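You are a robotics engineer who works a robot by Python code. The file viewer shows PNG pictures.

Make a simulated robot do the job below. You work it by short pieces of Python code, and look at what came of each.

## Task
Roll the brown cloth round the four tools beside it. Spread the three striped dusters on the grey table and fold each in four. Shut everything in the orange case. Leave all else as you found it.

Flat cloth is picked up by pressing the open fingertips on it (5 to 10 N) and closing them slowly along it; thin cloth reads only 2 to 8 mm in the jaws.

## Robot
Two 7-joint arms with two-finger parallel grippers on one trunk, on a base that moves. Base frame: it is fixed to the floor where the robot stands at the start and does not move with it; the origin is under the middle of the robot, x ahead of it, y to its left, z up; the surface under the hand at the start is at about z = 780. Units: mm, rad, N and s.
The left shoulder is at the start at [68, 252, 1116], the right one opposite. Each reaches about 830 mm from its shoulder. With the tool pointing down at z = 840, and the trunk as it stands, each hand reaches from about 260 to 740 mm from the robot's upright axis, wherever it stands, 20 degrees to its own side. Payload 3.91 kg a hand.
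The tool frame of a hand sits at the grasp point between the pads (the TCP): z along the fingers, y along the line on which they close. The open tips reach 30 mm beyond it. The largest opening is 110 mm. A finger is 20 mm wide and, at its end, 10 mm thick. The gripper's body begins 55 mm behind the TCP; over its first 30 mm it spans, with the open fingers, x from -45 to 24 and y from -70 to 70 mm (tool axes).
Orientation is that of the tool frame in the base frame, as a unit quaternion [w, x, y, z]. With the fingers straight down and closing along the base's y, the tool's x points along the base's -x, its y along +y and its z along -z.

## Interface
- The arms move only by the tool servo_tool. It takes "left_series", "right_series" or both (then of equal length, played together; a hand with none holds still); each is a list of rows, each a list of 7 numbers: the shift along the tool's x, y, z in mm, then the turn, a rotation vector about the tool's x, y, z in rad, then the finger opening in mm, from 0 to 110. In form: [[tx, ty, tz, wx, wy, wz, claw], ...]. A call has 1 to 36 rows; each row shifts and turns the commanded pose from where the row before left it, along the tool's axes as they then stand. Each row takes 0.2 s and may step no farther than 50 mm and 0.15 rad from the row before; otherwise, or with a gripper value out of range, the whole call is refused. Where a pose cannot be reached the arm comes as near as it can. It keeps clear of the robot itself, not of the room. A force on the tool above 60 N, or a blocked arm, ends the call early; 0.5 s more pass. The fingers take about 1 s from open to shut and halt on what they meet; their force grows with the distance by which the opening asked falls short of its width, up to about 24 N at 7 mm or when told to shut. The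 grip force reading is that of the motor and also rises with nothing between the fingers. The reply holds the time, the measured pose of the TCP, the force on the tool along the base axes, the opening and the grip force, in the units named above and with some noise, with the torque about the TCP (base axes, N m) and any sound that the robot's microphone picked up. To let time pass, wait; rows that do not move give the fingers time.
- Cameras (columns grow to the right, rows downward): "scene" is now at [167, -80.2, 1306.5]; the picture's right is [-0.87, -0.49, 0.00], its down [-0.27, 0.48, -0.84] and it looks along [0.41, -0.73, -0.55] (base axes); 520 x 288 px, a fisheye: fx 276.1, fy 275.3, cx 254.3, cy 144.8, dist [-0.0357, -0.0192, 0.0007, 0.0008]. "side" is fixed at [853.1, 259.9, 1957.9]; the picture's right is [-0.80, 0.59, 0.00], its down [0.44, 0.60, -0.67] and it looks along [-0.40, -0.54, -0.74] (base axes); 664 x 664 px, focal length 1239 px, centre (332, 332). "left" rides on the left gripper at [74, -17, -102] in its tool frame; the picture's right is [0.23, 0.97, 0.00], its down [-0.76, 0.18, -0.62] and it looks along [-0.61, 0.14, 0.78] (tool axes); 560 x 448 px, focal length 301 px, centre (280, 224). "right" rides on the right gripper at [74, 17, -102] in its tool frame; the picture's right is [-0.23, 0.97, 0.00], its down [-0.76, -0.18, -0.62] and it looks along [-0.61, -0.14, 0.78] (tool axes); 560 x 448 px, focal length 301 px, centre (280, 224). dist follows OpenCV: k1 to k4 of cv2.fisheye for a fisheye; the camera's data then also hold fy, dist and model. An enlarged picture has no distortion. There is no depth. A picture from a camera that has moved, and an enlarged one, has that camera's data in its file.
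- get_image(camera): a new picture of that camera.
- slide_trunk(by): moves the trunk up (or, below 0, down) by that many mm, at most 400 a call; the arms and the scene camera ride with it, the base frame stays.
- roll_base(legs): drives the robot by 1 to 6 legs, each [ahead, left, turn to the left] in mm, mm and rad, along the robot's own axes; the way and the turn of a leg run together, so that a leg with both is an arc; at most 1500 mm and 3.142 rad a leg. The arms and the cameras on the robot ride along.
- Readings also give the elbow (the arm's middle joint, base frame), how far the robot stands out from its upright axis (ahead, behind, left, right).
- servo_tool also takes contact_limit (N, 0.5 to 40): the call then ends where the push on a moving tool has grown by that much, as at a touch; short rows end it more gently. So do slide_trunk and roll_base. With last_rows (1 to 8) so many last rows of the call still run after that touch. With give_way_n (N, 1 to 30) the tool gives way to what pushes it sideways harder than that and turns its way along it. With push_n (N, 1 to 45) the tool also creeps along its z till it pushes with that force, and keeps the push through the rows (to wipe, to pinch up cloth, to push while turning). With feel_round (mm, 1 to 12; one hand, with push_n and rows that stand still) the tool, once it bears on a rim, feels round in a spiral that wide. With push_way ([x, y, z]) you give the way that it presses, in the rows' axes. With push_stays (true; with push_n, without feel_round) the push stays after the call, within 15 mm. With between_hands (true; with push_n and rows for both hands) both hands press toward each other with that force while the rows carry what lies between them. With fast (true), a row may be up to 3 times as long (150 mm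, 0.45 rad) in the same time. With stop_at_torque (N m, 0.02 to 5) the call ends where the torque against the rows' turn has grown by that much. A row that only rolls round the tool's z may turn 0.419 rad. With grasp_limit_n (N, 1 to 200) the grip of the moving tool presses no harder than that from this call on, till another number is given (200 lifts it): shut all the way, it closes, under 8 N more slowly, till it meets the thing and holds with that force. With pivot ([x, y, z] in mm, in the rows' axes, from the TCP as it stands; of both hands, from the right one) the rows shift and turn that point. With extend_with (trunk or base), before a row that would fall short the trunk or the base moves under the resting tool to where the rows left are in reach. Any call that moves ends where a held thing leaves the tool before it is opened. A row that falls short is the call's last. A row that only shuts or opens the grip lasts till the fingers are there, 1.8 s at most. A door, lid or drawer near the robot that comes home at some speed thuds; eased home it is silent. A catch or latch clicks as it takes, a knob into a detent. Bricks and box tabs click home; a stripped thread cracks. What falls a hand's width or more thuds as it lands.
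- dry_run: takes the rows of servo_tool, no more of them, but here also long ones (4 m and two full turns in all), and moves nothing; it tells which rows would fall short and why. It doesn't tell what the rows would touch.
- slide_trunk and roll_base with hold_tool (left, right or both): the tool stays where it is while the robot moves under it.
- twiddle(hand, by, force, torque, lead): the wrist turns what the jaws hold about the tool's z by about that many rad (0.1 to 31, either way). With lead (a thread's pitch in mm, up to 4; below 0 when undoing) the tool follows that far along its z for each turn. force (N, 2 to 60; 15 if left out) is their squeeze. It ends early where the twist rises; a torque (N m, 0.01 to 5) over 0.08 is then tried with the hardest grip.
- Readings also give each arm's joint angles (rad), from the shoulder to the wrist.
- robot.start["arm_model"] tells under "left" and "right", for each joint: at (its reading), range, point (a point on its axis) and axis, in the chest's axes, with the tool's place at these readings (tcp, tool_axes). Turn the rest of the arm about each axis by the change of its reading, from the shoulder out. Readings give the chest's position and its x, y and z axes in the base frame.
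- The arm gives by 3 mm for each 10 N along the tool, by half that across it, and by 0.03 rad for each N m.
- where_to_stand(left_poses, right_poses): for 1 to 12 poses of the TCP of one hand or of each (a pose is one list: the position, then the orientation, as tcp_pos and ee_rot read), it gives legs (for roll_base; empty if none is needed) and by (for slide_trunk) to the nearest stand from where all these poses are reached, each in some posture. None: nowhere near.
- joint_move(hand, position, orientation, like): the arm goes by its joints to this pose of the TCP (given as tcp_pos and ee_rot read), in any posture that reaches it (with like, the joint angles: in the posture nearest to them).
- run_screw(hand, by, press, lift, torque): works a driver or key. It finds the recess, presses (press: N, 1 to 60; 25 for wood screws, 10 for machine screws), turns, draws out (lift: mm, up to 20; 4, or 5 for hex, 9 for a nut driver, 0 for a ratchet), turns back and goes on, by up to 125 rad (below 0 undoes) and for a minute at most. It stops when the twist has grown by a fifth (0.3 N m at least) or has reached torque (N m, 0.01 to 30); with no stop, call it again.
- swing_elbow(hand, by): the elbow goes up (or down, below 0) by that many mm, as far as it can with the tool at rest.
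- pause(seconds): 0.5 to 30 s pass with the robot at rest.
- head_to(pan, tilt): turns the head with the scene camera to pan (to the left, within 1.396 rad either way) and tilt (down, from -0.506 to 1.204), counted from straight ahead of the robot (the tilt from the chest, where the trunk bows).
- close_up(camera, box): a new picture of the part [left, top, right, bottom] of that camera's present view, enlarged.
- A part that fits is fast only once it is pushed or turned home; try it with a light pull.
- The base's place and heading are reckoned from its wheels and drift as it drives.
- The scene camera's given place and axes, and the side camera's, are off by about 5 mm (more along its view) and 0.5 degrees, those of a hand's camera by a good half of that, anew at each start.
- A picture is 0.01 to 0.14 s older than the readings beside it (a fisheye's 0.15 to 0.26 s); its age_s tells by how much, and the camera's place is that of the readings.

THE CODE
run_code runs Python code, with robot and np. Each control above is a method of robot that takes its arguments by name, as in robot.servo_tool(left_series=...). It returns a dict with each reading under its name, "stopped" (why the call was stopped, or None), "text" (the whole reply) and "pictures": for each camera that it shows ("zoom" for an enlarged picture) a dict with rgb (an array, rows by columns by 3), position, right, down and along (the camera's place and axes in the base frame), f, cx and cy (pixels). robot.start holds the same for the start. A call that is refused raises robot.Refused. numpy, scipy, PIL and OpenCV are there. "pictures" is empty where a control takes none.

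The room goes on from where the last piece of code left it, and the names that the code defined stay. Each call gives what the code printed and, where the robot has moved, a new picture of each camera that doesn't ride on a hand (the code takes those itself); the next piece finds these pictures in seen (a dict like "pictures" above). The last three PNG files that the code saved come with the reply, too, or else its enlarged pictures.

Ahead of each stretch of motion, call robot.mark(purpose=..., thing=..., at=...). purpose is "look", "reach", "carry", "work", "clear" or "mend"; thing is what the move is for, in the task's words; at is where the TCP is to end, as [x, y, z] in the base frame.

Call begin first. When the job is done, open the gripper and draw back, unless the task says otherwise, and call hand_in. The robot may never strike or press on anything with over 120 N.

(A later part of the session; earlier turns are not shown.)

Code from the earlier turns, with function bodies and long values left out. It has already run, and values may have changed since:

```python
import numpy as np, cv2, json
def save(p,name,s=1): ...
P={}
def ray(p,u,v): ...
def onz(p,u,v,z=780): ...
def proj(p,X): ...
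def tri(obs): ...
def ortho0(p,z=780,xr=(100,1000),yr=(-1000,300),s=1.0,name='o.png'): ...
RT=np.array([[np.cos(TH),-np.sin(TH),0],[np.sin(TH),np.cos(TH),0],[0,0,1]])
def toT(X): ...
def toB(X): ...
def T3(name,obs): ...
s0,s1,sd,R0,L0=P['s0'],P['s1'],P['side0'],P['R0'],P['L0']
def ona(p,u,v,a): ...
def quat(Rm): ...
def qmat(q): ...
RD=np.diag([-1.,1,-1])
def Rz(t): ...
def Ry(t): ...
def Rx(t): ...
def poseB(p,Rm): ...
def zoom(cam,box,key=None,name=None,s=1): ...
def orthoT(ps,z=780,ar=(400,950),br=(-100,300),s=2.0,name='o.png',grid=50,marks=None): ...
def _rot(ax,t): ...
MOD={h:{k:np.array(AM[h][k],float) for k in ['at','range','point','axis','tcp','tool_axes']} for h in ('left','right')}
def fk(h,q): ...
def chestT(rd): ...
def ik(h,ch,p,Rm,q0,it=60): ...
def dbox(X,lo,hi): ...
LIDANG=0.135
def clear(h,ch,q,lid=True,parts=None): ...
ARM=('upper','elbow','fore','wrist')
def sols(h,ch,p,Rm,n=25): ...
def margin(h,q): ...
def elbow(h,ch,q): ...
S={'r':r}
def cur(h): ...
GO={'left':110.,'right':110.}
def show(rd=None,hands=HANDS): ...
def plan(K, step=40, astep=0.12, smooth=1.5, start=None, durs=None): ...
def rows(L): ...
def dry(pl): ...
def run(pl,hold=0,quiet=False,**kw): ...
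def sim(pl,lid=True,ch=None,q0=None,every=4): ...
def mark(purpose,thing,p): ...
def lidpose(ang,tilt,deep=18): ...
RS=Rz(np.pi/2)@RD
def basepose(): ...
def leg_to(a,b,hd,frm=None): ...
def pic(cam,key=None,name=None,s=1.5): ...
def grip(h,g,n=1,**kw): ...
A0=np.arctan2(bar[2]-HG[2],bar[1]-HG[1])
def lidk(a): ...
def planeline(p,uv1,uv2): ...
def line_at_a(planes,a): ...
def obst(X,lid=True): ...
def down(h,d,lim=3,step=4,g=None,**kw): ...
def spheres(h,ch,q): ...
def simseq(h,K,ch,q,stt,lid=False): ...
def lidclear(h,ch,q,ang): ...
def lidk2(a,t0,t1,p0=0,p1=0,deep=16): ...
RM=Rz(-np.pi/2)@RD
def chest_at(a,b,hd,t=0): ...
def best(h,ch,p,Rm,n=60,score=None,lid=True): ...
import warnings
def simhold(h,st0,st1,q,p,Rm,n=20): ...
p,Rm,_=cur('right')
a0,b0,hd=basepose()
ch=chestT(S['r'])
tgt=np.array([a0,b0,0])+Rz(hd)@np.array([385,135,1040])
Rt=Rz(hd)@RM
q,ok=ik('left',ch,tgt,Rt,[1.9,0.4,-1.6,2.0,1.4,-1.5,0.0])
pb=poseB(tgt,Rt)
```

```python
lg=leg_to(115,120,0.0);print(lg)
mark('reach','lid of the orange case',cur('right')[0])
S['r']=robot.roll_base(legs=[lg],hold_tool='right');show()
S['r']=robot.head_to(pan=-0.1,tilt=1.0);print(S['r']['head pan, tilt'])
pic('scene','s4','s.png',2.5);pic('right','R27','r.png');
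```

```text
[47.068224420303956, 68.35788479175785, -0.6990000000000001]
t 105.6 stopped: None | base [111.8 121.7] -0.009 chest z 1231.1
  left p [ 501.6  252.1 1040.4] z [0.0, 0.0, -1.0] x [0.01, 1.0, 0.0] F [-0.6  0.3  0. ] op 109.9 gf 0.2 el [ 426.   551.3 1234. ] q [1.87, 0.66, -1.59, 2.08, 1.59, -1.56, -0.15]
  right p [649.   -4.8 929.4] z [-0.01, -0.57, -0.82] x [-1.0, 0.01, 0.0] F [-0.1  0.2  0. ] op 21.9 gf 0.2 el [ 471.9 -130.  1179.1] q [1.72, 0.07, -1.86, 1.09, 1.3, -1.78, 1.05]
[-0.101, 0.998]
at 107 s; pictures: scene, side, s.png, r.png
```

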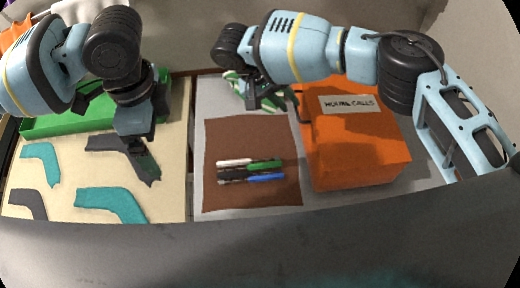

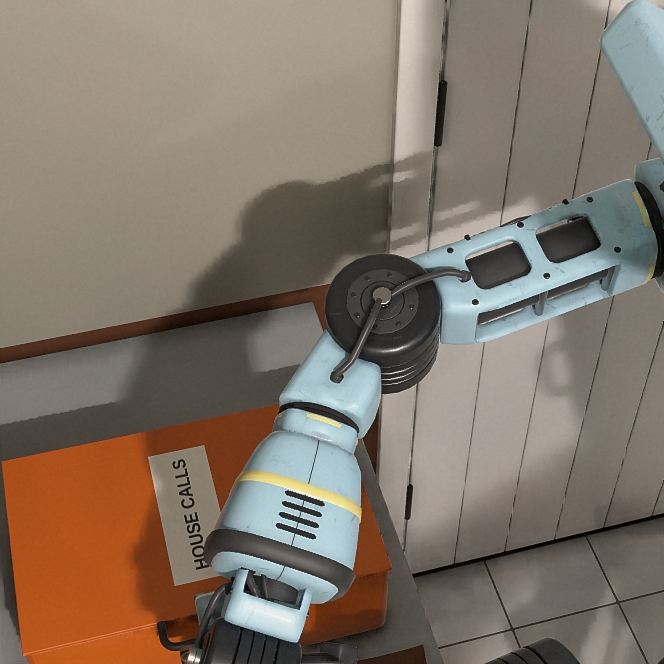

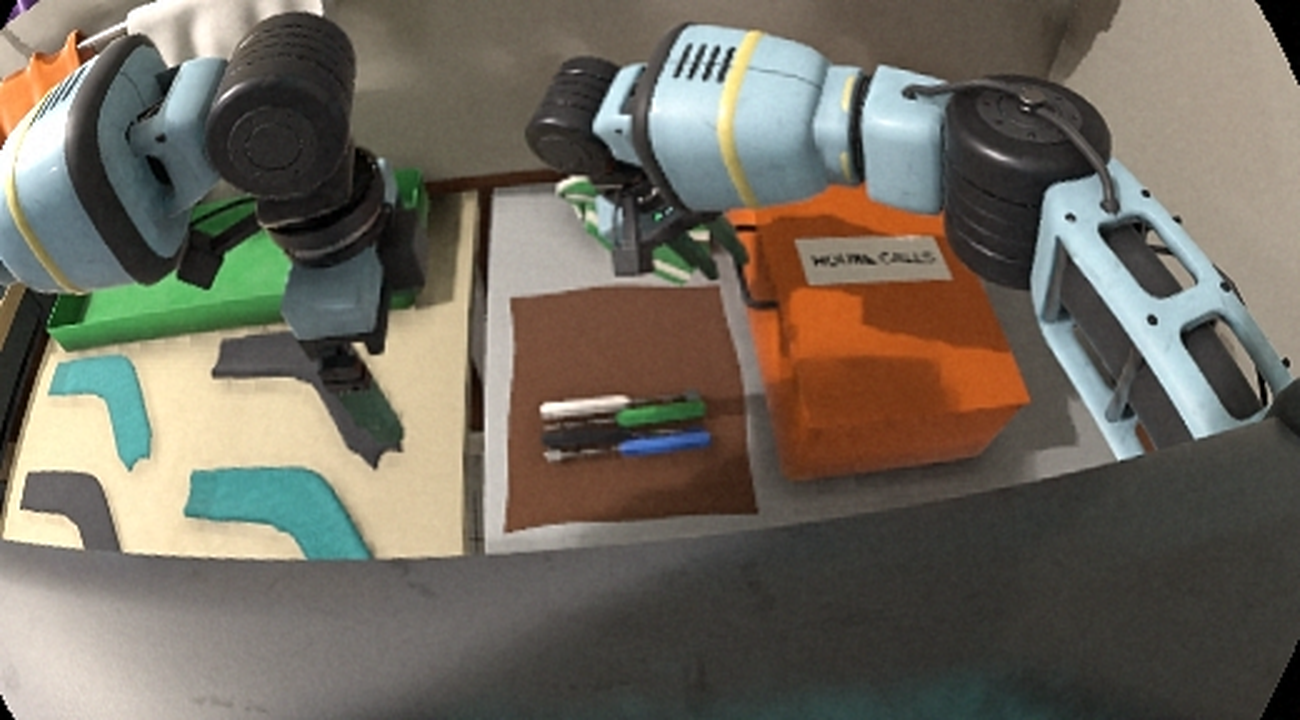

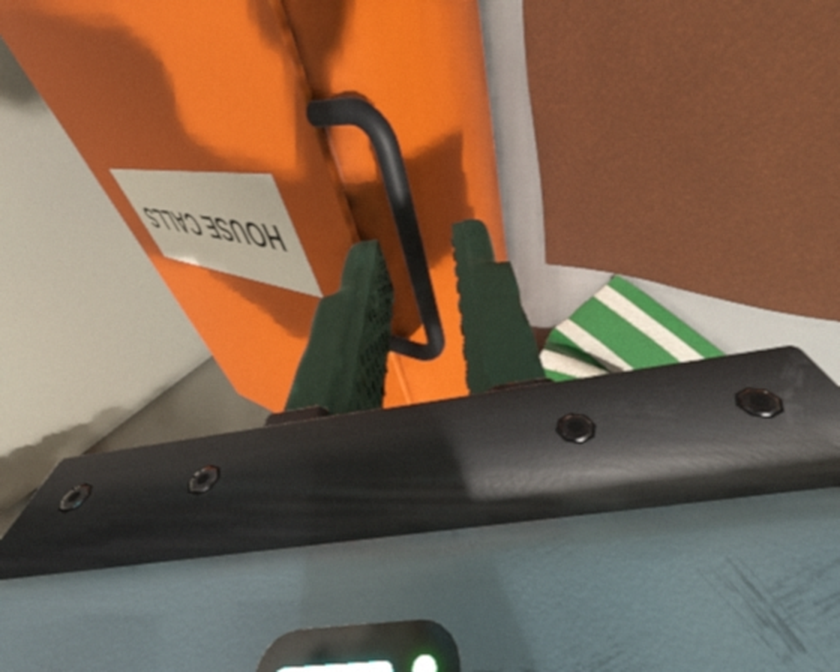

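```python
p0,R0_=lidk(0.0)
run(plan({'right':[(p0+[0,-1,0],R0_,20)]},step=15,smooth=1),quiet=True)
grip('right',0,grasp_limit_n=15)
mark('work','lid of the orange case',lidk(A0)[0])
pl=plan({'right':[lidk(a) for a in np.linspace(0,A0-0.06,17)[1:]]},step=[14]+[24]*13+[18,12],smooth=1)
sim(pl,lid=False,every=0)
if dry(pl): run(pl)
pic('right','R28','r.png');
```

```text
t 109.3 stopped: None | base [111.8 121.7] -0.009 chest z 1231.3
  right p [651.1 -20.8 911.8] z [-0.0, -0.57, -0.82] x [-1.0, 0.01, -0.01] F [-1.1 -5.1  8.5] op 7.8 gf 16.4 el [ 470.  -139.2 1170. ] q [1.7, 0.1, -1.87, 1.09, 1.27, -1.75, 1.04]
   * left_mean force [-0.29, 0.27, -0.24]
   * right_mean force [-1.46, -2.79, 4.54]
   * right joints allow a turn about the tool's z of [2.094, -4.014]
  right worst (64, 'handle', 'body', 0) arm (84, 'wallR', 'elbow', 22) ok True
dry 22 rows: every row is in reach
t 114.1 stopped: None | base [111.9 121.8] -0.009 chest z 1231.3
  right p [ 655.2 -298.1 1172. ] z [0.0, -0.13, -0.99] x [-1.0, -0.01, -0.0] F [ 3.7 -0.3 13.7] op 7.8 gf 17.0 el [ 366.2 -366.8 1301.9] q [2.18, 0.86, -1.72, 1.28, 1.63, -1.79, 0.37]
   * right joints allow a turn about the tool's z of [2.618, -3.316]
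at 114 s; pictures: scene, side, r.png
```

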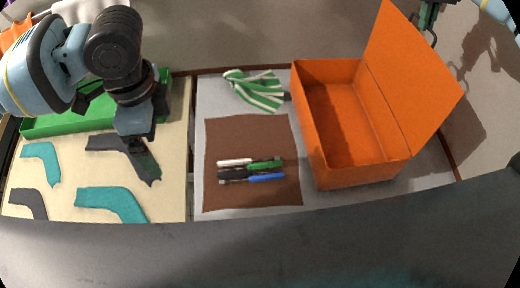

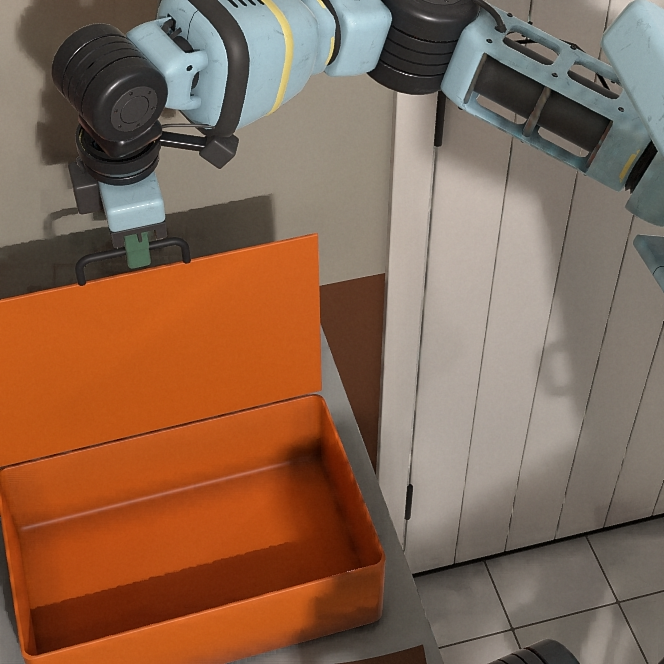

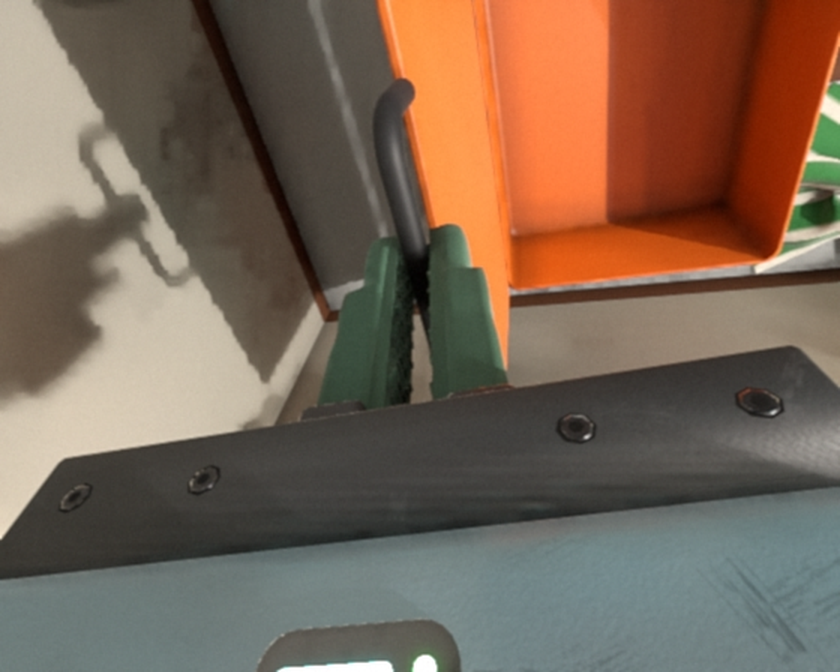

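```python
CMD={}
def cur(h,meas=False):
    rd=S['r'];p=toT(rd[h+'_tcp_pos']);Rm=RT.T@qmat(rd[h+'_ee_rot']);F=toT(rd[h+'_ft_force'])
    if not meas and np.linalg.norm(F)>2.5:
        if h in CMD and np.linalg.norm(CMD[h][0]-p)<8: p,Rm=CMD[h]
        else:
            Ft=Rm.T@F;p=p-Rm@(Ft*[0.15,0.15,0.3])
    return p,Rm,float(rd[h+'_opening'])
def run(pl,hold=0,quiet=False,**kw):
    rs={h:rows(L) for h,L in pl.items()}
    for h in rs: rs[h]+= [[0,0,0,0,0,0,rs[h][-1][6]]]*hold
    n=len(next(iter(rs.values())))
    for i in range(0,n,36):
        rd=robot.servo_tool(**{h+'_series':v[i:i+36] for h,v in rs.items()},**kw);S['r']=rd
        for h in rs: GO[h]=rs[h][min(i+35,n-1)][6]
        if rd['stopped']:break
    for h in pl:
        if rd['stopped'] or 'push_n' in kw or 'give_way_n' in kw: CMD.pop(h,None)
        else: CMD[h]=pl[h][-1][:2]
    if not quiet or rd['stopped']: show(rd,list(rs))
    return rd
p,Rm,_=cur('right');print(p)
run(plan({'right':[(p+[-0.5,-10,3.5],Rm)]},step=6,smooth=1))
p,Rm,_=cur('right')
run(plan({'right':[(p+[0,-16,-1.7],Rm)]},step=3,smooth=0),contact_limit=2)
pic('right','R29','r.png');
```

```text
[ 654.7 -298.3 1167.9]
t 115.0 stopped: None | base [111.9 121.8] -0.009 chest z 1231.1
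  right p [ 655.2 -309.  1171.3] z [0.0, -0.13, -0.99] x [-1.0, -0.01, -0.0] F [ 4.4 -0.   4.7] op 7.6 gf 16.9 el [ 363.2 -370.2 1301.1] q [2.18, 0.87, -1.72, 1.26, 1.62, -1.79, 0.34]
   * right joints allow a turn about the tool's z of [2.618, -3.316]
t 116.8 stopped: stopped in row 6 (right hand): the force on the tool changed by as much as was asked; the commanded pose now lies on the row's line, as far along as the tool got | base [111.8 121.7] -0.009 chest z 1231.2
  right p [ 655.4 -320.9 1170. ] z [0.01, -0.12, -0.99] x [-1.0, -0.02, -0.0] F [-0.   0.9 -2. ] op 7.6 gf 17.1 el [ 361.1 -373.2 1299. ] q [2.17, 0.89, -1.71, 1.24, 1.61, -1.79, 0.31]
   * right joints allow a turn about the tool's z of [2.618, -3.316]
   * stopped in row 6 (right hand) the force on the tool changed by as much as was asked; the commanded pose now lies on the row's line, as far along as the tool got
at 117 s; pictures: scene, side, r.png
```

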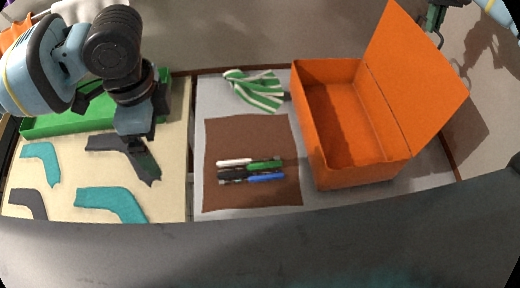

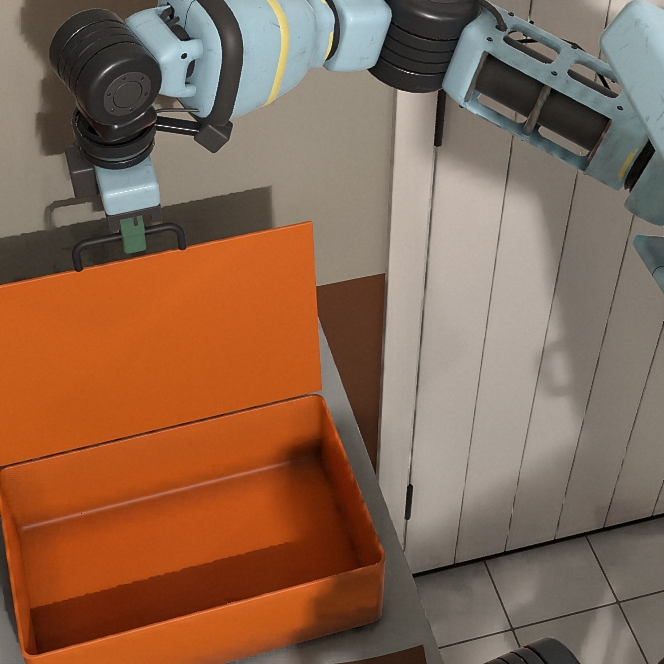

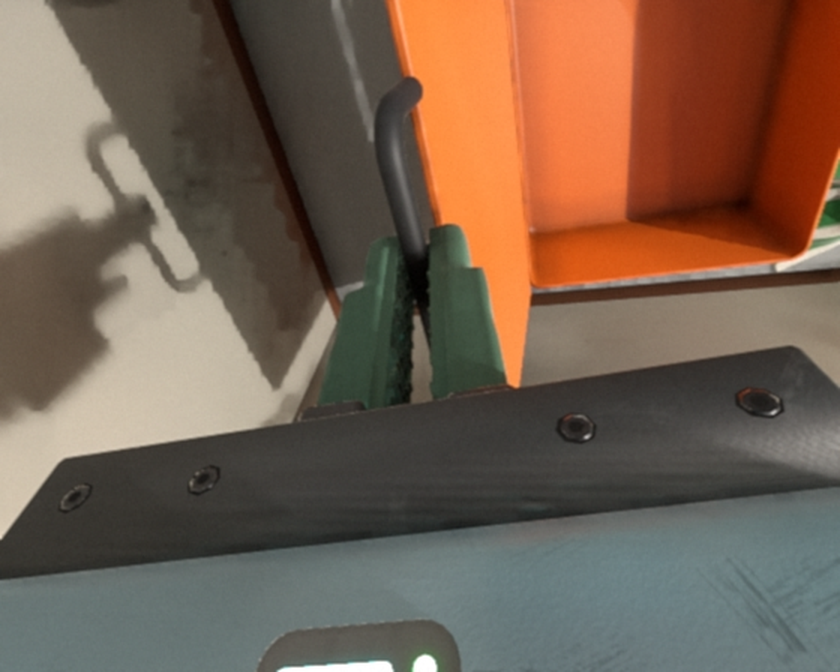

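```python
LIDOPEN=cur('right')
z=zoom('scene',[190,60,320,225],'sc5','a.png',1.8)
orthoT(z,z=783,ar=(410,940),br=(-100,260),s=2,name='c.png',grid=20);
ch=chestT(S['r']);p,Rm,g=cur('right')
K=[(p+[0,5,50],Rm,30),([600,-170,1215],Rz(0.4)@RD),([520,10,1040],RS),([475,20,980],RS)]
q,stt=simseq('right',K,ch,np.array(S['r']['right_joint angles']),(p,Rm,g),lid=True)
a0,b0,hd=basepose()
for f in np.linspace(0,1,11):
    ch2=chest_at(a0,b0,hd,100*(1-f));q,ok=ik('right',ch2,[475,20,980-100*f],RS,q)
print(ok,q,elbow('right',ch2,q))
K=[([475,20,812],RS),([530,20,880],RS),([610,20,820],RS),([715,20,860],RS),([715,20,812],RS),([580,20,950],RS),([450,20,820],RS)]
simseq('right',K,ch2,q,(np.array([475,20,880.]),RS,40),lid=True);
```

```text
True [ 655.4 -315.9 1220. ] el [ 366.4 -360.1 1320.1] [2.25, 0.83, -1.69, 1.16, 1.63, -1.88, 0.28] (66, 'lid', 'body')
   True [ 600. -170. 1215.] el [ 370.2 -357.1 1318.3] [2.22, 0.82, -1.59, 1.58, 1.84, -1.83, 0.38] (90, 'wallR', 'elbow')
   True [ 520.   10. 1040.] el [ 436.4 -286.7 1247.5] [1.92, 0.56, -1.65, 1.97, 1.62, -1.51, -0.18] (61, 'lid', 'elbow')
   True [475.  20. 980.] el [ 438.9 -283.1 1216.7] [1.82, 0.55, -1.74, 2.1, 1.47, -1.43, -0.02] (33, 'lid', 'elbow')
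True [ 2.   0.6 -1.7  2.2  1.4 -1.5  0.1] [ 466.3 -287.9 1091.8]
   True [475.  20. 812.] el [ 462.8 -284.  1054.4] [1.88, 0.56, -1.75, 2.15, 1.28, -1.43, 0.05] (-47, 'lid', 'elbow')
   True [530.  20. 880.] el [ 469.8 -281.8 1095.3] [2.01, 0.55, -1.65, 2.02, 1.48, -1.5, -0.1] (-47, 'lid', 'elbow')
   True [610.  20. 820.] el [ 479.  -253.9 1066.2] [1.92, 0.46, -1.69, 1.67, 1.42, -1.4, -0.35] (-40, 'lid', 'elbow')
   True [715.  20. 860.] el [ 498.4 -197.3 1085.4] [1.98, 0.28, -1.63, 1.17, 1.52, -1.46, -0.69] (-16, 'lid', 'elbow')
   True [715.  20. 812.] el [ 496.5 -190.1 1060.9] [1.91, 0.26, -1.66, 1.12, 1.49, -1.39, -0.71] (1, 'case', 'cam')
   True [580.  20. 950.] el [ 475.6 -270.5 1132.1] [2.12, 0.51, -1.56, 1.84, 1.62, -1.59, -0.25] (-24, 'lid', 'elbow')
   True [450.  20. 820.] el [ 463.4 -284.6 1058.8] [1.89, 0.56, -1.77, 2.24, 1.27, -1.44, 0.14] (-47, 'lid', 'elbow')
at 117 s; pictures: a.png, c.png
```

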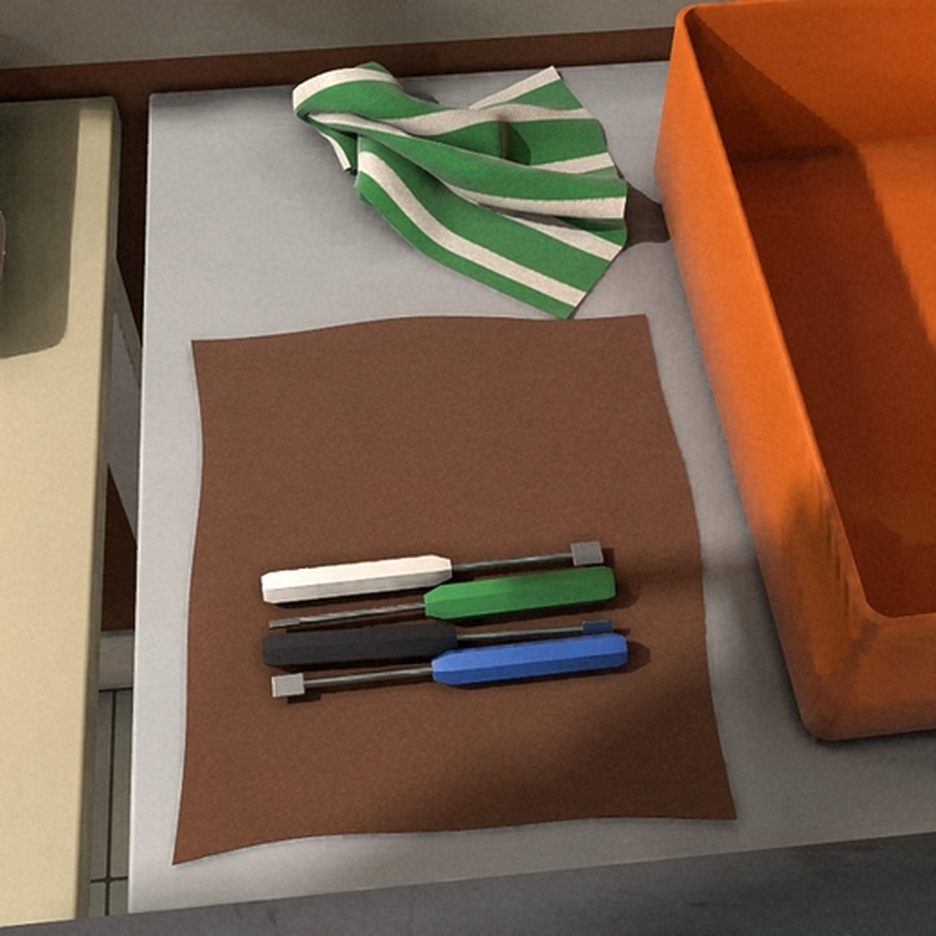

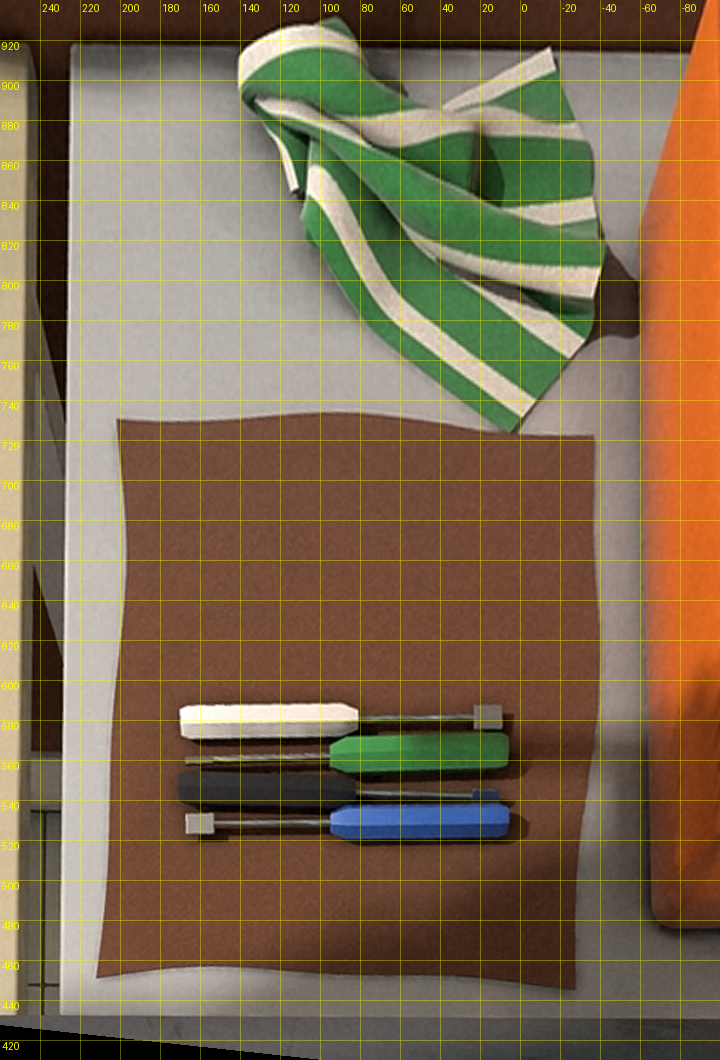

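```python
def swing(h,ch,q,dz,qlim=0.12):
    x,Rm,_,_=fk(h,q);p=ch[0]+ch[1]@x;Rw=ch[1]@Rm;z0=elbow(h,ch,q)[2];q=np.array(q)
    for i in range(200):
        x,_,pts,axs=fk(h,q);J=np.vstack([np.cross(axs,x-pts).T/300,axs.T]);n=np.linalg.svd(J)[2][-1]
        s=np.sign((elbow(h,ch,q+0.01*n)[2]-elbow(h,ch,q)[2])*dz)
        q2,ok=ik(h,ch,p,Rw,q+0.02*s*n)
        if not ok or (margin(h,q2)<qlim and margin(h,q2)<margin(h,q)):break
        q=q2
        if abs(elbow(h,ch,q)[2]-z0)>=abs(dz):break
    return q
case_b=-60
def obst(X,lid=True):
    d={}
    d['wallR']=X[:,1]+525;d['wallB']=918-X[:,0]
    d['table']=dbox(X,[430,-535,745],[920,232,780]);d['cream']=dbox(X,[330,250,745],[920,1000,780])
    d['tray']=dbox(X,[760,320,745],[920,800,830])
    d['caseL']=dbox(X,[476,-64,777],[840,-57,893]);d['caseR']=dbox(X,[476,-290,777],[840,-284,893])
    d['caseN']=dbox(X,[476,-290,777],[481,-57,893]);d['caseF']=dbox(X,[835,-290,777],[840,-57,893])
    Y=(X-np.array([0,-288,895]))@Rx(LIDANG)
    if lid: d['lid']=np.minimum(dbox(Y,[474,-3,0],[845,3,232]),dbox(Y,[598,-6,0],[712,6,265]))
    d['rail']=dbox(X,[855,-500,1305],[925,200,1330])
    return d
for st,dz in [((a0,b0,hd),120),((112,185,-0.12),0),((112,185,-0.12),80)]:
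    print(st,dz)
    ch1=chest_at(*st,100)
    q,ok=ik('right',ch1,[520,10,1100],RS,[1.92,0.56,-1.65,1.97,1.62,-1.51,-0.18])
    if dz: q=swing('right',ch1,q,dz)
    print(np.round(q,2).tolist(),elbow('right',ch1,q))
    for f in np.linspace(0,1,11):
        ch2=chest_at(*st,100*(1-f));q,ok=ik('right',ch2,[520,10,1100-100*f],RS,q)
    K=[([475,20,812],RS),([610,20,820],RS),([715,20,812],RS),([580,20,950],RS),([450,20,820],RS),([470,-20,820],RS),([600,-20,1000],RS),([600,-170,980],RD),([560,-170,830],RD)]
    simseq('right',K,ch2,q,(np.array([520,10,1000.]),RS,40),lid=True);
```

```text
(np.float64(111.76379356349028), np.float64(121.7166974917473), -0.009000000000000008) 120
[2.46, 0.44, -2.14, 1.93, 2.05, -1.16, -0.35] [ 395.  -250.5 1399.2]
   True [475.  20. 812.] el [ 484.1 -212.9 1204.5] [2.41, 0.3, -2.33, 2.15, 1.5, -0.86, 0.17] (6, 'caseL', 'cam')
   True [610.  20. 820.] el [ 491.  -207.8 1181.2] [2.33, 0.29, -2.26, 1.67, 1.81, -0.96, -0.37] (3, 'caseL', 'cam')
   True [715.  20. 812.] el [ 504.4 -165.  1131.6] [2.17, 0.17, -2.17, 1.12, 1.95, -1.1, -0.75] (1, 'caseL', 'cam')
   True [580.  20. 950.] el [ 455.6 -236.4 1258.8] [2.58, 0.39, -2.14, 1.84, 1.97, -1.14, -0.35] (1, 'caseL', 'cam')
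   True [450.  20. 820.] el [ 481.3 -202.9 1221.3] [2.46, 0.27, -2.35, 2.24, 1.47, -0.82, 0.27] (29, 'caseL', 'cam')
   True [470. -20. 820.] el [ 468.3 -241.4 1225.2] [2.49, 0.39, -2.42, 2.24, 1.49, -0.8, 0.13] (12, 'caseL', 'body')
   True [ 600.  -20. 1000.] el [ 429.7 -258.6 1287. ] [2.71, 0.46, -2.19, 1.79, 2.1, -1.2, -0.53] (12, 'caseL', 'body')
   True [ 600. -170.  980.] el [ 369.8 -336.2 1291.1] [2.88, 0.71, -2.54, 1.85, 2.09, -1.12, 0.72] (50, 'lid', 'fore')
   True [ 560. -170.  830.] el [ 402.1 -354.6 1210.5] [2.55, 0.78, -2.54, 1.98, 1.68, -0.89, 0.99] (-14, 'lid', 'fore')
(112, 185, -0.12) 0
[2.0, 0.59, -1.59, 1.89, 1.73, -1.6, -0.39] [ 374.8 -262.2 1276.7]
   True [475.  20. 812.] el [ 403.5 -275.2 1057.6] [1.88, 0.62, -1.75, 2.13, 1.29, -1.42, -0.14] (6, 'caseL', 'cam')
   True [610.  20. 820.] el [ 435.7 -228.5 1067. ] [1.92, 0.46, -1.69, 1.61, 1.43, -1.4, -0.51] (3, 'caseL', 'cam')
   True [715.  20. 812.] el [ 464.3 -150.8 1060. ] [1.91, 0.21, -1.65, 1.01, 1.5, -1.39, -0.87] (1, 'caseL', 'cam')
   True [580.  20. 950.] el [ 428.  -248.6 1131.8] [2.12, 0.52, -1.56, 1.8, 1.62, -1.59, -0.42] (1, 'caseL', 'cam')
   True [450.  20. 820.] el [ 400.4 -280.3 1062. ] [1.9, 0.64, -1.76, 2.23, 1.28, -1.43, -0.07] (6, 'lid', 'elbow')
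   True [470. -20. 820.] el [ 376.9 -308.1 1070.3] [1.91, 0.75, -1.76, 2.19, 1.3, -1.4, -0.22] (10, 'lid', 'elbow')
   True [ 600.  -20. 1000.] el [ 414.2 -264.8 1160.1] [2.22, 0.58, -1.55, 1.71, 1.71, -1.66, -0.55] (11, 'lid', 'elbow')
   True [ 600. -170.  980.] el [ 342.6 -339.5 1150.8] [2.23, 0.9, -1.63, 1.69, 1.68, -1.62, 0.68] (5, 'lid', 'fore')
   True [ 560. -170.  830.] el [ 323.2 -354.  1093.4] [1.99, 0.97, -1.75, 1.83, 1.46, -1.34, 0.76] (-11, 'lid', 'fore')
(112, 185, -0.12) 80
[2.32, 0.53, -1.98, 1.89, 1.93, -1.31, -0.47] [ 359.  -244.9 1357.6]
   True [475.  20. 812.] el [ 427.8 -245.9 1151.7] [2.24, 0.5, -2.15, 2.13, 1.43, -1.08, -0.07] (6, 'caseL', 'cam')
   True [610.  20. 820.] el [ 448.6 -208.4 1140.9] [2.19, 0.38, -2.06, 1.61, 1.68, -1.12, -0.51] (3, 'caseL', 'cam')
   True [715.  20. 812.] el [ 471.2 -140.5 1103.1] [2.07, 0.17, -1.99, 1.01, 1.8, -1.21, -0.89] (1, 'caseL', 'cam')
   True [580.  20. 950.] el [ 420.2 -233.5 1214.6] [2.43, 0.47, -1.96, 1.8, 1.84, -1.3, -0.47] (1, 'caseL', 'cam')
   True [450.  20. 820.] el [ 425.3 -247.6 1162.1] [2.28, 0.51, -2.17, 2.23, 1.41, -1.07, 0.02] (24, 'lid', 'elbow')
   True [470. -20. 820.] el [ 403.1 -278.3 1165.3] [2.3, 0.62, -2.21, 2.19, 1.43, -1.05, -0.14] (12, 'caseL', 'body')
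   True [ 600.  -20. 1000.] el [ 399.4 -249.2 1240.5] [2.53, 0.53, -1.98, 1.71, 1.95, -1.37, -0.63] (12, 'caseL', 'body')
   True [ 600. -170.  980.] el [ 337.1 -316.  1240. ] [2.65, 0.78, -2.25, 1.69, 1.96, -1.3, 0.6] (42, 'lid', 'fore')
   True [ 560. -170.  830.] el [ 350.4 -327.1 1183.4] [2.44, 0.81, -2.38, 1.83, 1.7, -1.0, 0.76] (1, 'lid', 'fore')
at 117 s; pictures: none, as the robot has not moved
```

```python
mark('clear','lid of the orange case',[655,-316,1220])
grip('right',30,grasp_limit_n=200)
p,Rm,g=cur('right')
pl=plan({'right':[(p+[0,5,48],Rm,30),([605,-200,1220],Rz(0.4)@RD),([530,15,1100],RS,30)]},step=[30,45,45],astep=0.14)
sim(pl,every=0)
mark('reach','brown cloth',[471,15,812])
if dry(pl): run(pl)
S['r']=robot.swing_elbow(hand='right',by=125);show(hands=['right']);print(S['r']['text'][-300:])
```

```text
t 117.3 stopped: None | base [111.8 121.7] -0.009 chest z 1231.3
  right p [ 655.3 -321.1 1170.4] z [0.01, -0.12, -0.99] x [-1.0, -0.02, -0.0] F [-0.   0.1  0.1] op 29.7 gf 0.1 el [ 361.1 -373.2 1299. ] q [2.17, 0.89, -1.71, 1.24, 1.61, -1.79, 0.31]
   * left_mean force [-0.37, 0.05, -0.02]
   * right_mean force [0.12, 0.36, -0.52]
   * right joints allow a turn about the tool's z of [2.618, -3.316]
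  right worst (67, 'lid', 'body', 0) arm (84, 'wallR', 'elbow', 0) ok True
dry 15 rows: every row is in reach
t 120.8 stopped: None | base [111.8 121.7] -0.009 chest z 1231.5
  right p [ 530.1   14.4 1098.6] z [0.0, 0.0, -1.0] x [-0.0, -1.0, -0.0] F [0.1 0.  0.1] op 29.7 gf 0.0 el [ 436.5 -279.1 1277.1] q [2.01, 0.54, -1.58, 1.91, 1.73, -1.59, -0.21]
   * right joints allow a turn about the tool's z of [3.665, -2.793]
t 122.3 stopped: None | base [111.8 121.7] -0.009 chest z 1231.1
  right p [ 530.2   14.5 1099.1] z [-0.0, 0.0, -1.0] x [-0.0, -1.0, -0.0] F [-0.   0.4  0.1] op 29.7 gf 0.1 el [ 401.9 -241.  1404.1] q [2.49, 0.4, -2.17, 1.9, 2.09, -1.14, -0.37]
 1404.1]
trunk travel left (down, up): [-480.0, 35.0]
robot x, y, heading: [147.7, 74.1, -0.372]
stands out: [480.0, 280.0, 490.0, 430.0]
chest position: [158.0, 68.2, 1231.1]
chest axes: [[0.8991, -0.349, -0.2643], [0.3619, 0.9322, 0.0001], [0.2463, -0.0957, 0.9644]]
head pan, tilt: [-0.101, 0.998]
at 122 s; pictures: scene, side
```

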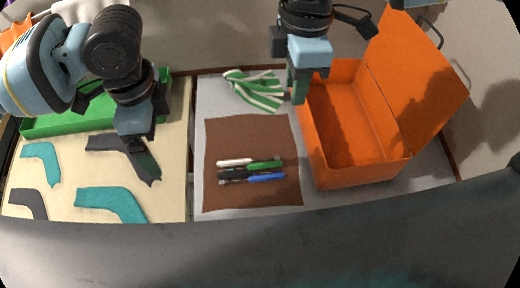

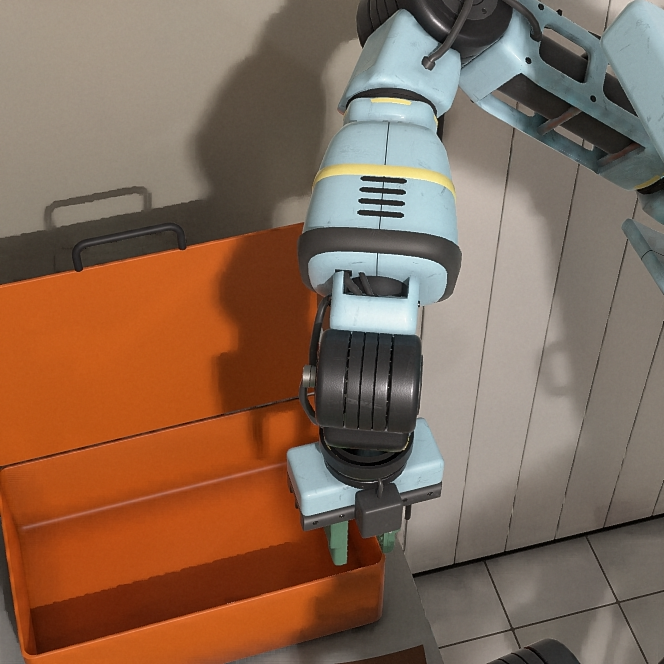

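```python
S['r']=robot.slide_trunk(by=-70);show()
ch=chestT(S['r']);print('shoulder',ch[0]+ch[1]@MOD['right']['point'][1])
pl=plan({'right':[([476,15,900],RS,30),([471,15,845],RS,30)],'left':[([478,175,890],RM,34),([473,160,845],RM,30)]},step=[42,30])
sim(pl,every=0)
if dry(pl): run(pl)
pic('right','R30');pic('left','L2','l.png')
orthoT(P['R30'],z=783,ar=(410,620),br=(-80,240),s=3,name='c.png',grid=20);
orthoT(P['L2'],z=783,ar=(410,620),br=(-80,240),s=3,name='d.png',grid=20);
```

```text
t 123.8 stopped: None | base [111.8 121.7] -0.009 chest z 1155.9
  left p [502.  252.2 971.6] z [-0.0, -0.0, -1.0] x [0.01, 1.0, -0.0] F [-0.2 -0.3 -0.1] op 109.9 gf 0.0 el [ 450.7  542.5 1069.1] q [1.7, 0.63, -1.17, 2.19, 1.48, -1.88, -0.08]
  right p [ 530.1   15.  1030.6] z [0.0, -0.0, -1.0] x [-0.0, -1.0, 0.0] F [ 0.2 -0.2  0.2] op 29.7 gf 0.1 el [ 469.5 -281.5 1166. ] q [2.06, 0.55, -1.39, 2.01, 1.69, -1.74, -0.1]
   * the right forearm leant on something, up to 14 N 
shoulder [ 170.9 -132.6 1147.2]
  right worst (-44, 'lid', 'elbow', 4) arm (-44, 'lid', 'elbow', 4) ok True
  left worst (119, 'table', 'body', 7) arm (149, 'cream', 'elbow', 7) ok True
dry 7 rows: every row is in reach
t 125.5 stopped: None | base [111.8 121.7] -0.009 chest z 1156.5
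  right p [471.2  15.  843.8] z [0.0, 0.0, -1.0] x [0.0, -1.0, 0.0] F [0.  0.  0.1] op 29.7 gf 0.0 el [ 452.7 -291.2 1063.9] q [1.74, 0.58, -1.66, 2.17, 1.24, -1.51, 0.03]
  left p [473.  159.9 842.7] z [0.0, 0.0, -1.0] x [-0.0, 1.0, 0.0] F [-0.4 -0.1 -0.1] op 29.7 gf 0.1 el [ 468.5  467.8 1020.8] q [1.61, 0.39, -1.52, 2.05, 1.18, -1.65, 0.08]
   * left joints allow a turn about the tool's z of [3.142, -3.142]
   * right joints allow a turn about the tool's z of [3.142, -3.142]
   * the right forearm leant on something, up to 5 N
at 126 s; pictures: scene, side, l.png, c.png, d.png
```

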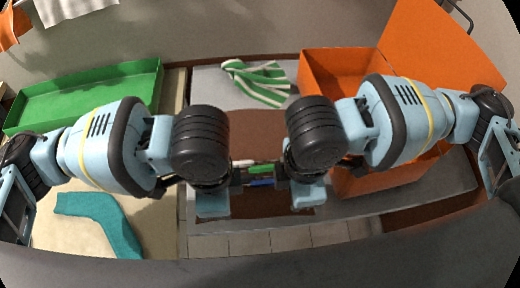

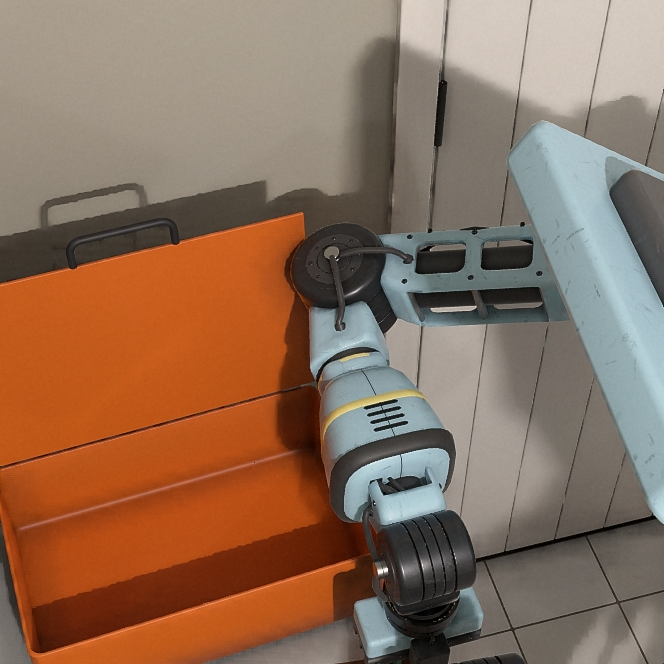

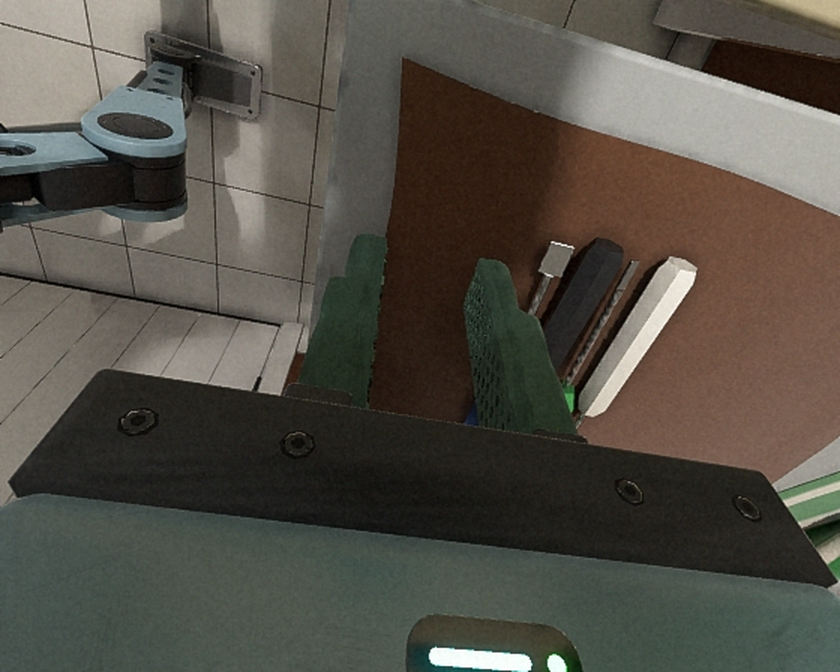

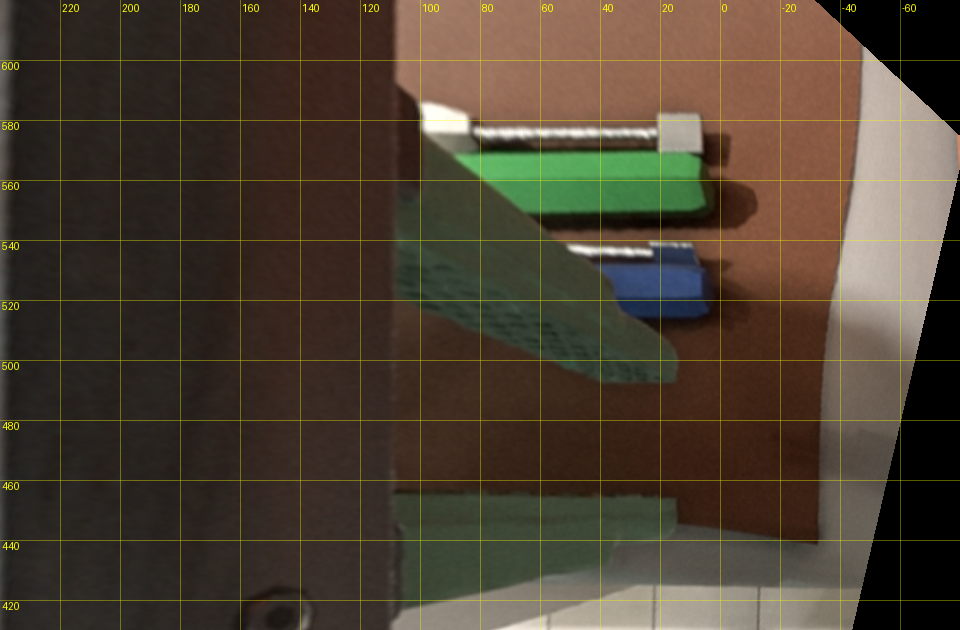

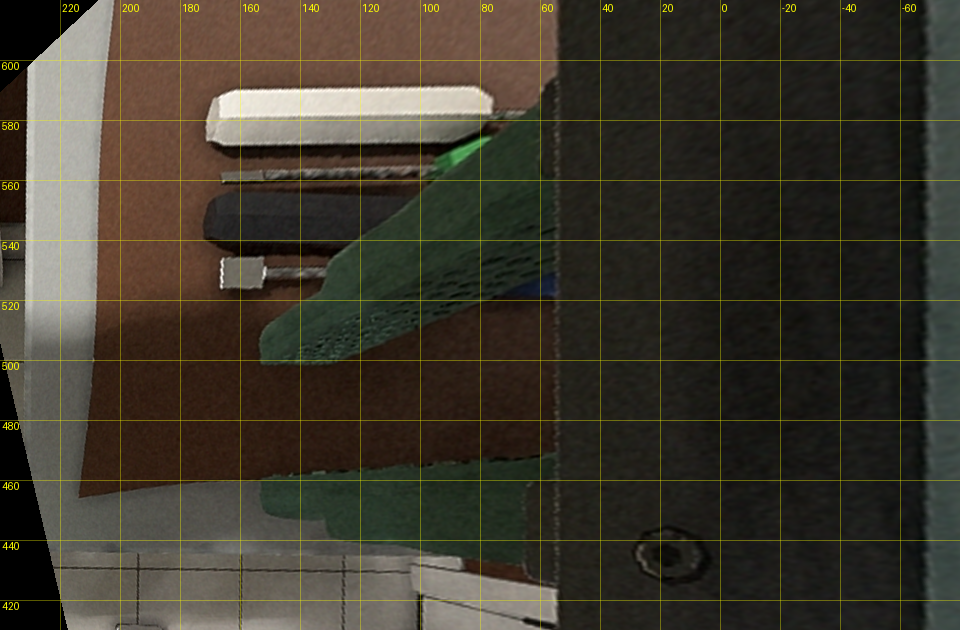

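```python
sdn=pic('side','sd_b')
print('lid top near now',toT(onz(sdn,303,212,1123.6)),'was',toT(onz(sd,326.5,226,1123.6)))
print('far-left rim now',toT(onz(sdn,27,655,892)),'was',toT(onz(sd,25,650,892)))
print('handle foot far now',toT(onz(sdn,73,266,1123)),'was',toT(onz(sd,91,266,1123)))
ch=chestT(S['r']);q=np.array(S['r']['right_joint angles'])
E=toT(onz(sdn,303,212,1123.6))
for dz in (0,20,40,60,80,100,120,140,160):
    q2=swing('right',ch,q,dz) if dz else q;e=elbow('right',ch,q2)
    zz=min(e[2],1124);edge=np.array([E[0],E[1]+(1124-zz)*0.125,zz])
    print(dz,e,np.round(q2,2).tolist(),round(np.linalg.norm(e-edge)))
zoom('side',[230,170,450,420],None,'a.png',1.3);
```

```text
lid top near now [ 486.3 -339.5 1123.6] was [ 469.2 -313.6 1123.6]
far-left rim now [831.1 -63.2 892. ] was [832.3 -68.8 892. ]
handle foot far now [ 716.4 -326.1 1123. ] was [ 699.9 -321.4 1123. ]
0 [ 452.7 -291.7 1063.7] [1.74, 0.58, -1.66, 2.17, 1.24, -1.51, 0.03] 52
20 [ 459.1 -289.5 1083.7] [1.82, 0.57, -1.74, 2.17, 1.27, -1.44, 0.06] 52
40 [ 465.  -285.6 1103.9] [1.9, 0.55, -1.83, 2.17, 1.3, -1.37, 0.08] 56
60 [ 470.  -280.3 1124.4] [1.98, 0.53, -1.91, 2.17, 1.33, -1.3, 0.1] 61
80 [ 474.4 -273.  1145. ] [2.05, 0.51, -1.99, 2.17, 1.36, -1.22, 0.11] 71
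100 [ 477.8 -264.  1165.7] [2.12, 0.48, -2.07, 2.17, 1.38, -1.15, 0.13] 87
120 [ 480.3 -253.4 1186.3] [2.2, 0.44, -2.15, 2.17, 1.41, -1.07, 0.15] 106
140 [ 481.8 -240.8 1206.5] [2.26, 0.39, -2.22, 2.17, 1.44, -0.99, 0.16] 129
160 [ 482.1 -226.4 1226.3] [2.33, 0.34, -2.29, 2.17, 1.47, -0.9, 0.17] 153
at 126 s; pictures: a.png
```

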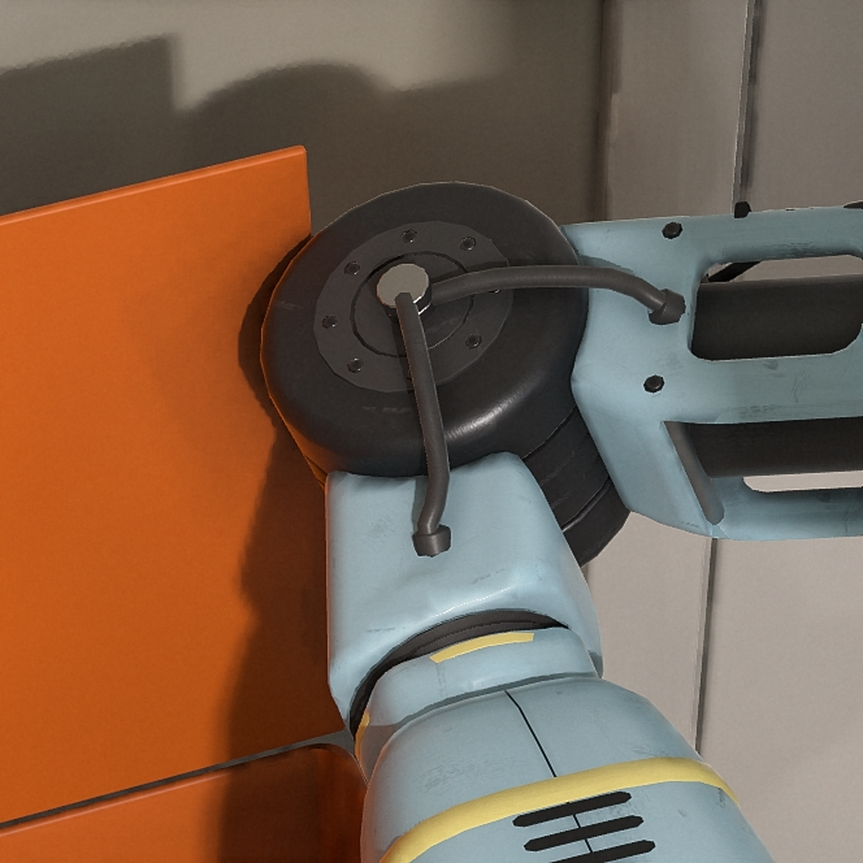

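```python
LIDP=np.array([486,-312,895.]);LIDYAW=0.075
def obst(X,lid=True):
    d={}
    d['wallR']=X[:,1]+525;d['wallB']=918-X[:,0]
    d['table']=dbox(X,[430,-535,745],[920,232,780]);d['cream']=dbox(X,[330,250,745],[920,1000,780])
    d['tray']=dbox(X,[760,320,745],[920,800,830])
    C=(X-LIDP)@Rz(LIDYAW)
    d['caseL']=dbox(C,[0,224,-118],[366,231,-2]);d['caseR']=dbox(C,[0,-2,-118],[366,5,-2])
    d['caseN']=dbox(C,[0,0,-118],[6,231,-2]);d['caseF']=dbox(C,[360,0,-118],[366,231,-2])
    Y=C@Rx(LIDANG)
    if lid: d['lid']=np.minimum(dbox(Y,[-2,-3,0],[369,3,232]),dbox(Y,[124,-6,0],[238,6,265]))
    d['rail']=dbox(X,[855,-500,1305],[925,200,1330])
    return d
def sim(pl,lid=True,ch=None,q0=None,every=0):
    ch=ch or chestT(S['r']);out=1e9
    for h,L in pl.items():
        q=np.array(q0[h] if q0 else S['r'][h+'_joint angles']);worst=(1e9,);wa=(1e9,);okk=True
        for i,(p,Rm,g) in enumerate(L):
            q,ok=ik(h,ch,p,Rm,q);okk&=ok;c=clear(h,ch,q,lid);ca=clear(h,ch,q,lid,ARM)
            if c[0]<worst[0]:worst=c+(i,)
            if ca[0]<wa[0]:wa=ca+(i,)
            if every and (i%every==0 or not ok or i==len(L)-1):print('   ',h,i,ok,p,'el',elbow(h,ch,q),np.round(q,2).tolist(),c)
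        print(' sim',h,'worst',worst,'arm',wa,'ok',okk,'q',np.round(q,2).tolist());out=min(out,wa[0]-10,worst[0]+2)
    return out
def go(pl,**kw):
    if sim(pl)<0: raise RuntimeError('too close in the model; not run')
    if not dry(pl): raise RuntimeError('short in dry run; not run')
    return run(pl,**kw)
mark('mend','right elbow off the lid',cur('right')[0])
S['r']=robot.roll_base(legs=[leg_to(108,168,-0.07)],hold_tool='both');show()
print(clear('right',chestT(S['r']),S['r']['right_joint angles'],True,ARM))
```

```text
t 128.1 stopped: stopped in leg 1: the robot was blocked (the scanner: something stands in the base's way); the commanded pose is now the measured one | base [108.4 139. ] -0.03 chest z 1156.4
  left p [472.  160.7 843.9] z [0.0, 0.0, -1.0] x [0.0, 1.0, 0.0] F [-0.5 -0.2 -0.1] op 29.7 gf 0.0 el [ 476.5  468.7 1020.1] q [1.61, 0.36, -1.52, 2.03, 1.18, -1.66, 0.1]
  right p [469.9  15.2 843.2] z [-0.0, 0.0, -1.0] x [0.0, -1.0, -0.0] F [-0.1  0.2  0.1] op 29.7 gf 0.1 el [ 436.3 -290.1 1065. ] q [1.74, 0.61, -1.66, 2.17, 1.24, -1.5, -0.02]
   * stops so far 1
   * stopped in leg 1 the robot was blocked (the scanner: something stands in the base's way); the commanded pose is now the measured one
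(-4, 'lid', 'elbow')
at 128 s; pictures: scene, side
```

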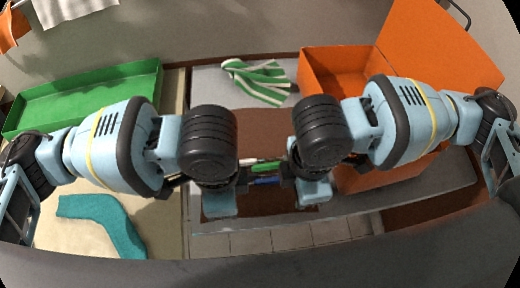

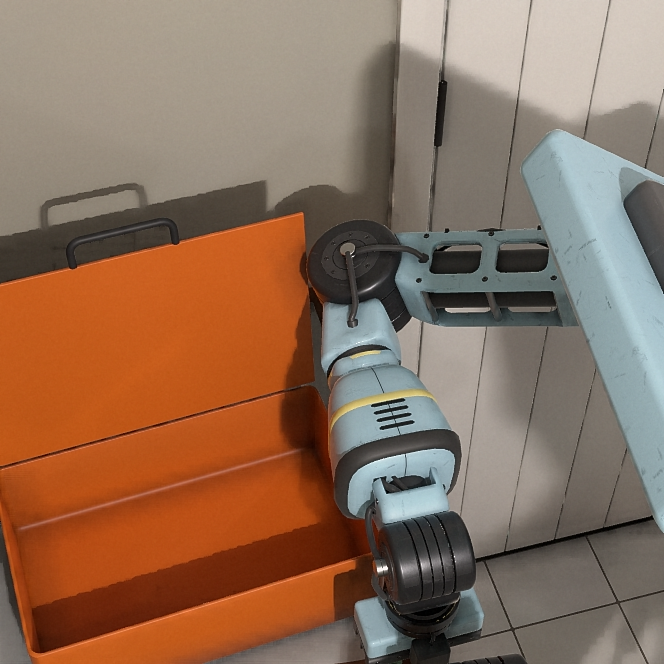

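```python
S['r']=robot.swing_elbow(hand='right',by=165);show(hands=['right'])
print(clear('right',chestT(S['r']),S['r']['right_joint angles'],True,ARM))
pic('right','R30');pic('left','L2')
orthoT(P['R30'],z=783,ar=(410,620),br=(-80,240),s=3,name='c.png',grid=20);
orthoT(P['L2'],z=783,ar=(410,620),br=(-80,240),s=3,name='d.png',grid=20);
```

```text
t 129.8 stopped: None | base [108.4 139. ] -0.032 chest z 1157.6
  right p [470.1  15.3 842.8] z [0.0, 0.0, -1.0] x [-0.0, -1.0, -0.0] F [-0.1 -0.   0.1] op 29.7 gf 0.0 el [ 469. -221. 1232.] q [2.34, 0.36, -2.33, 2.17, 1.48, -0.87, 0.13]
   * stops so far 1
(92, 'lid', 'elbow')
at 130 s; pictures: scene, side, c.png, d.png
```

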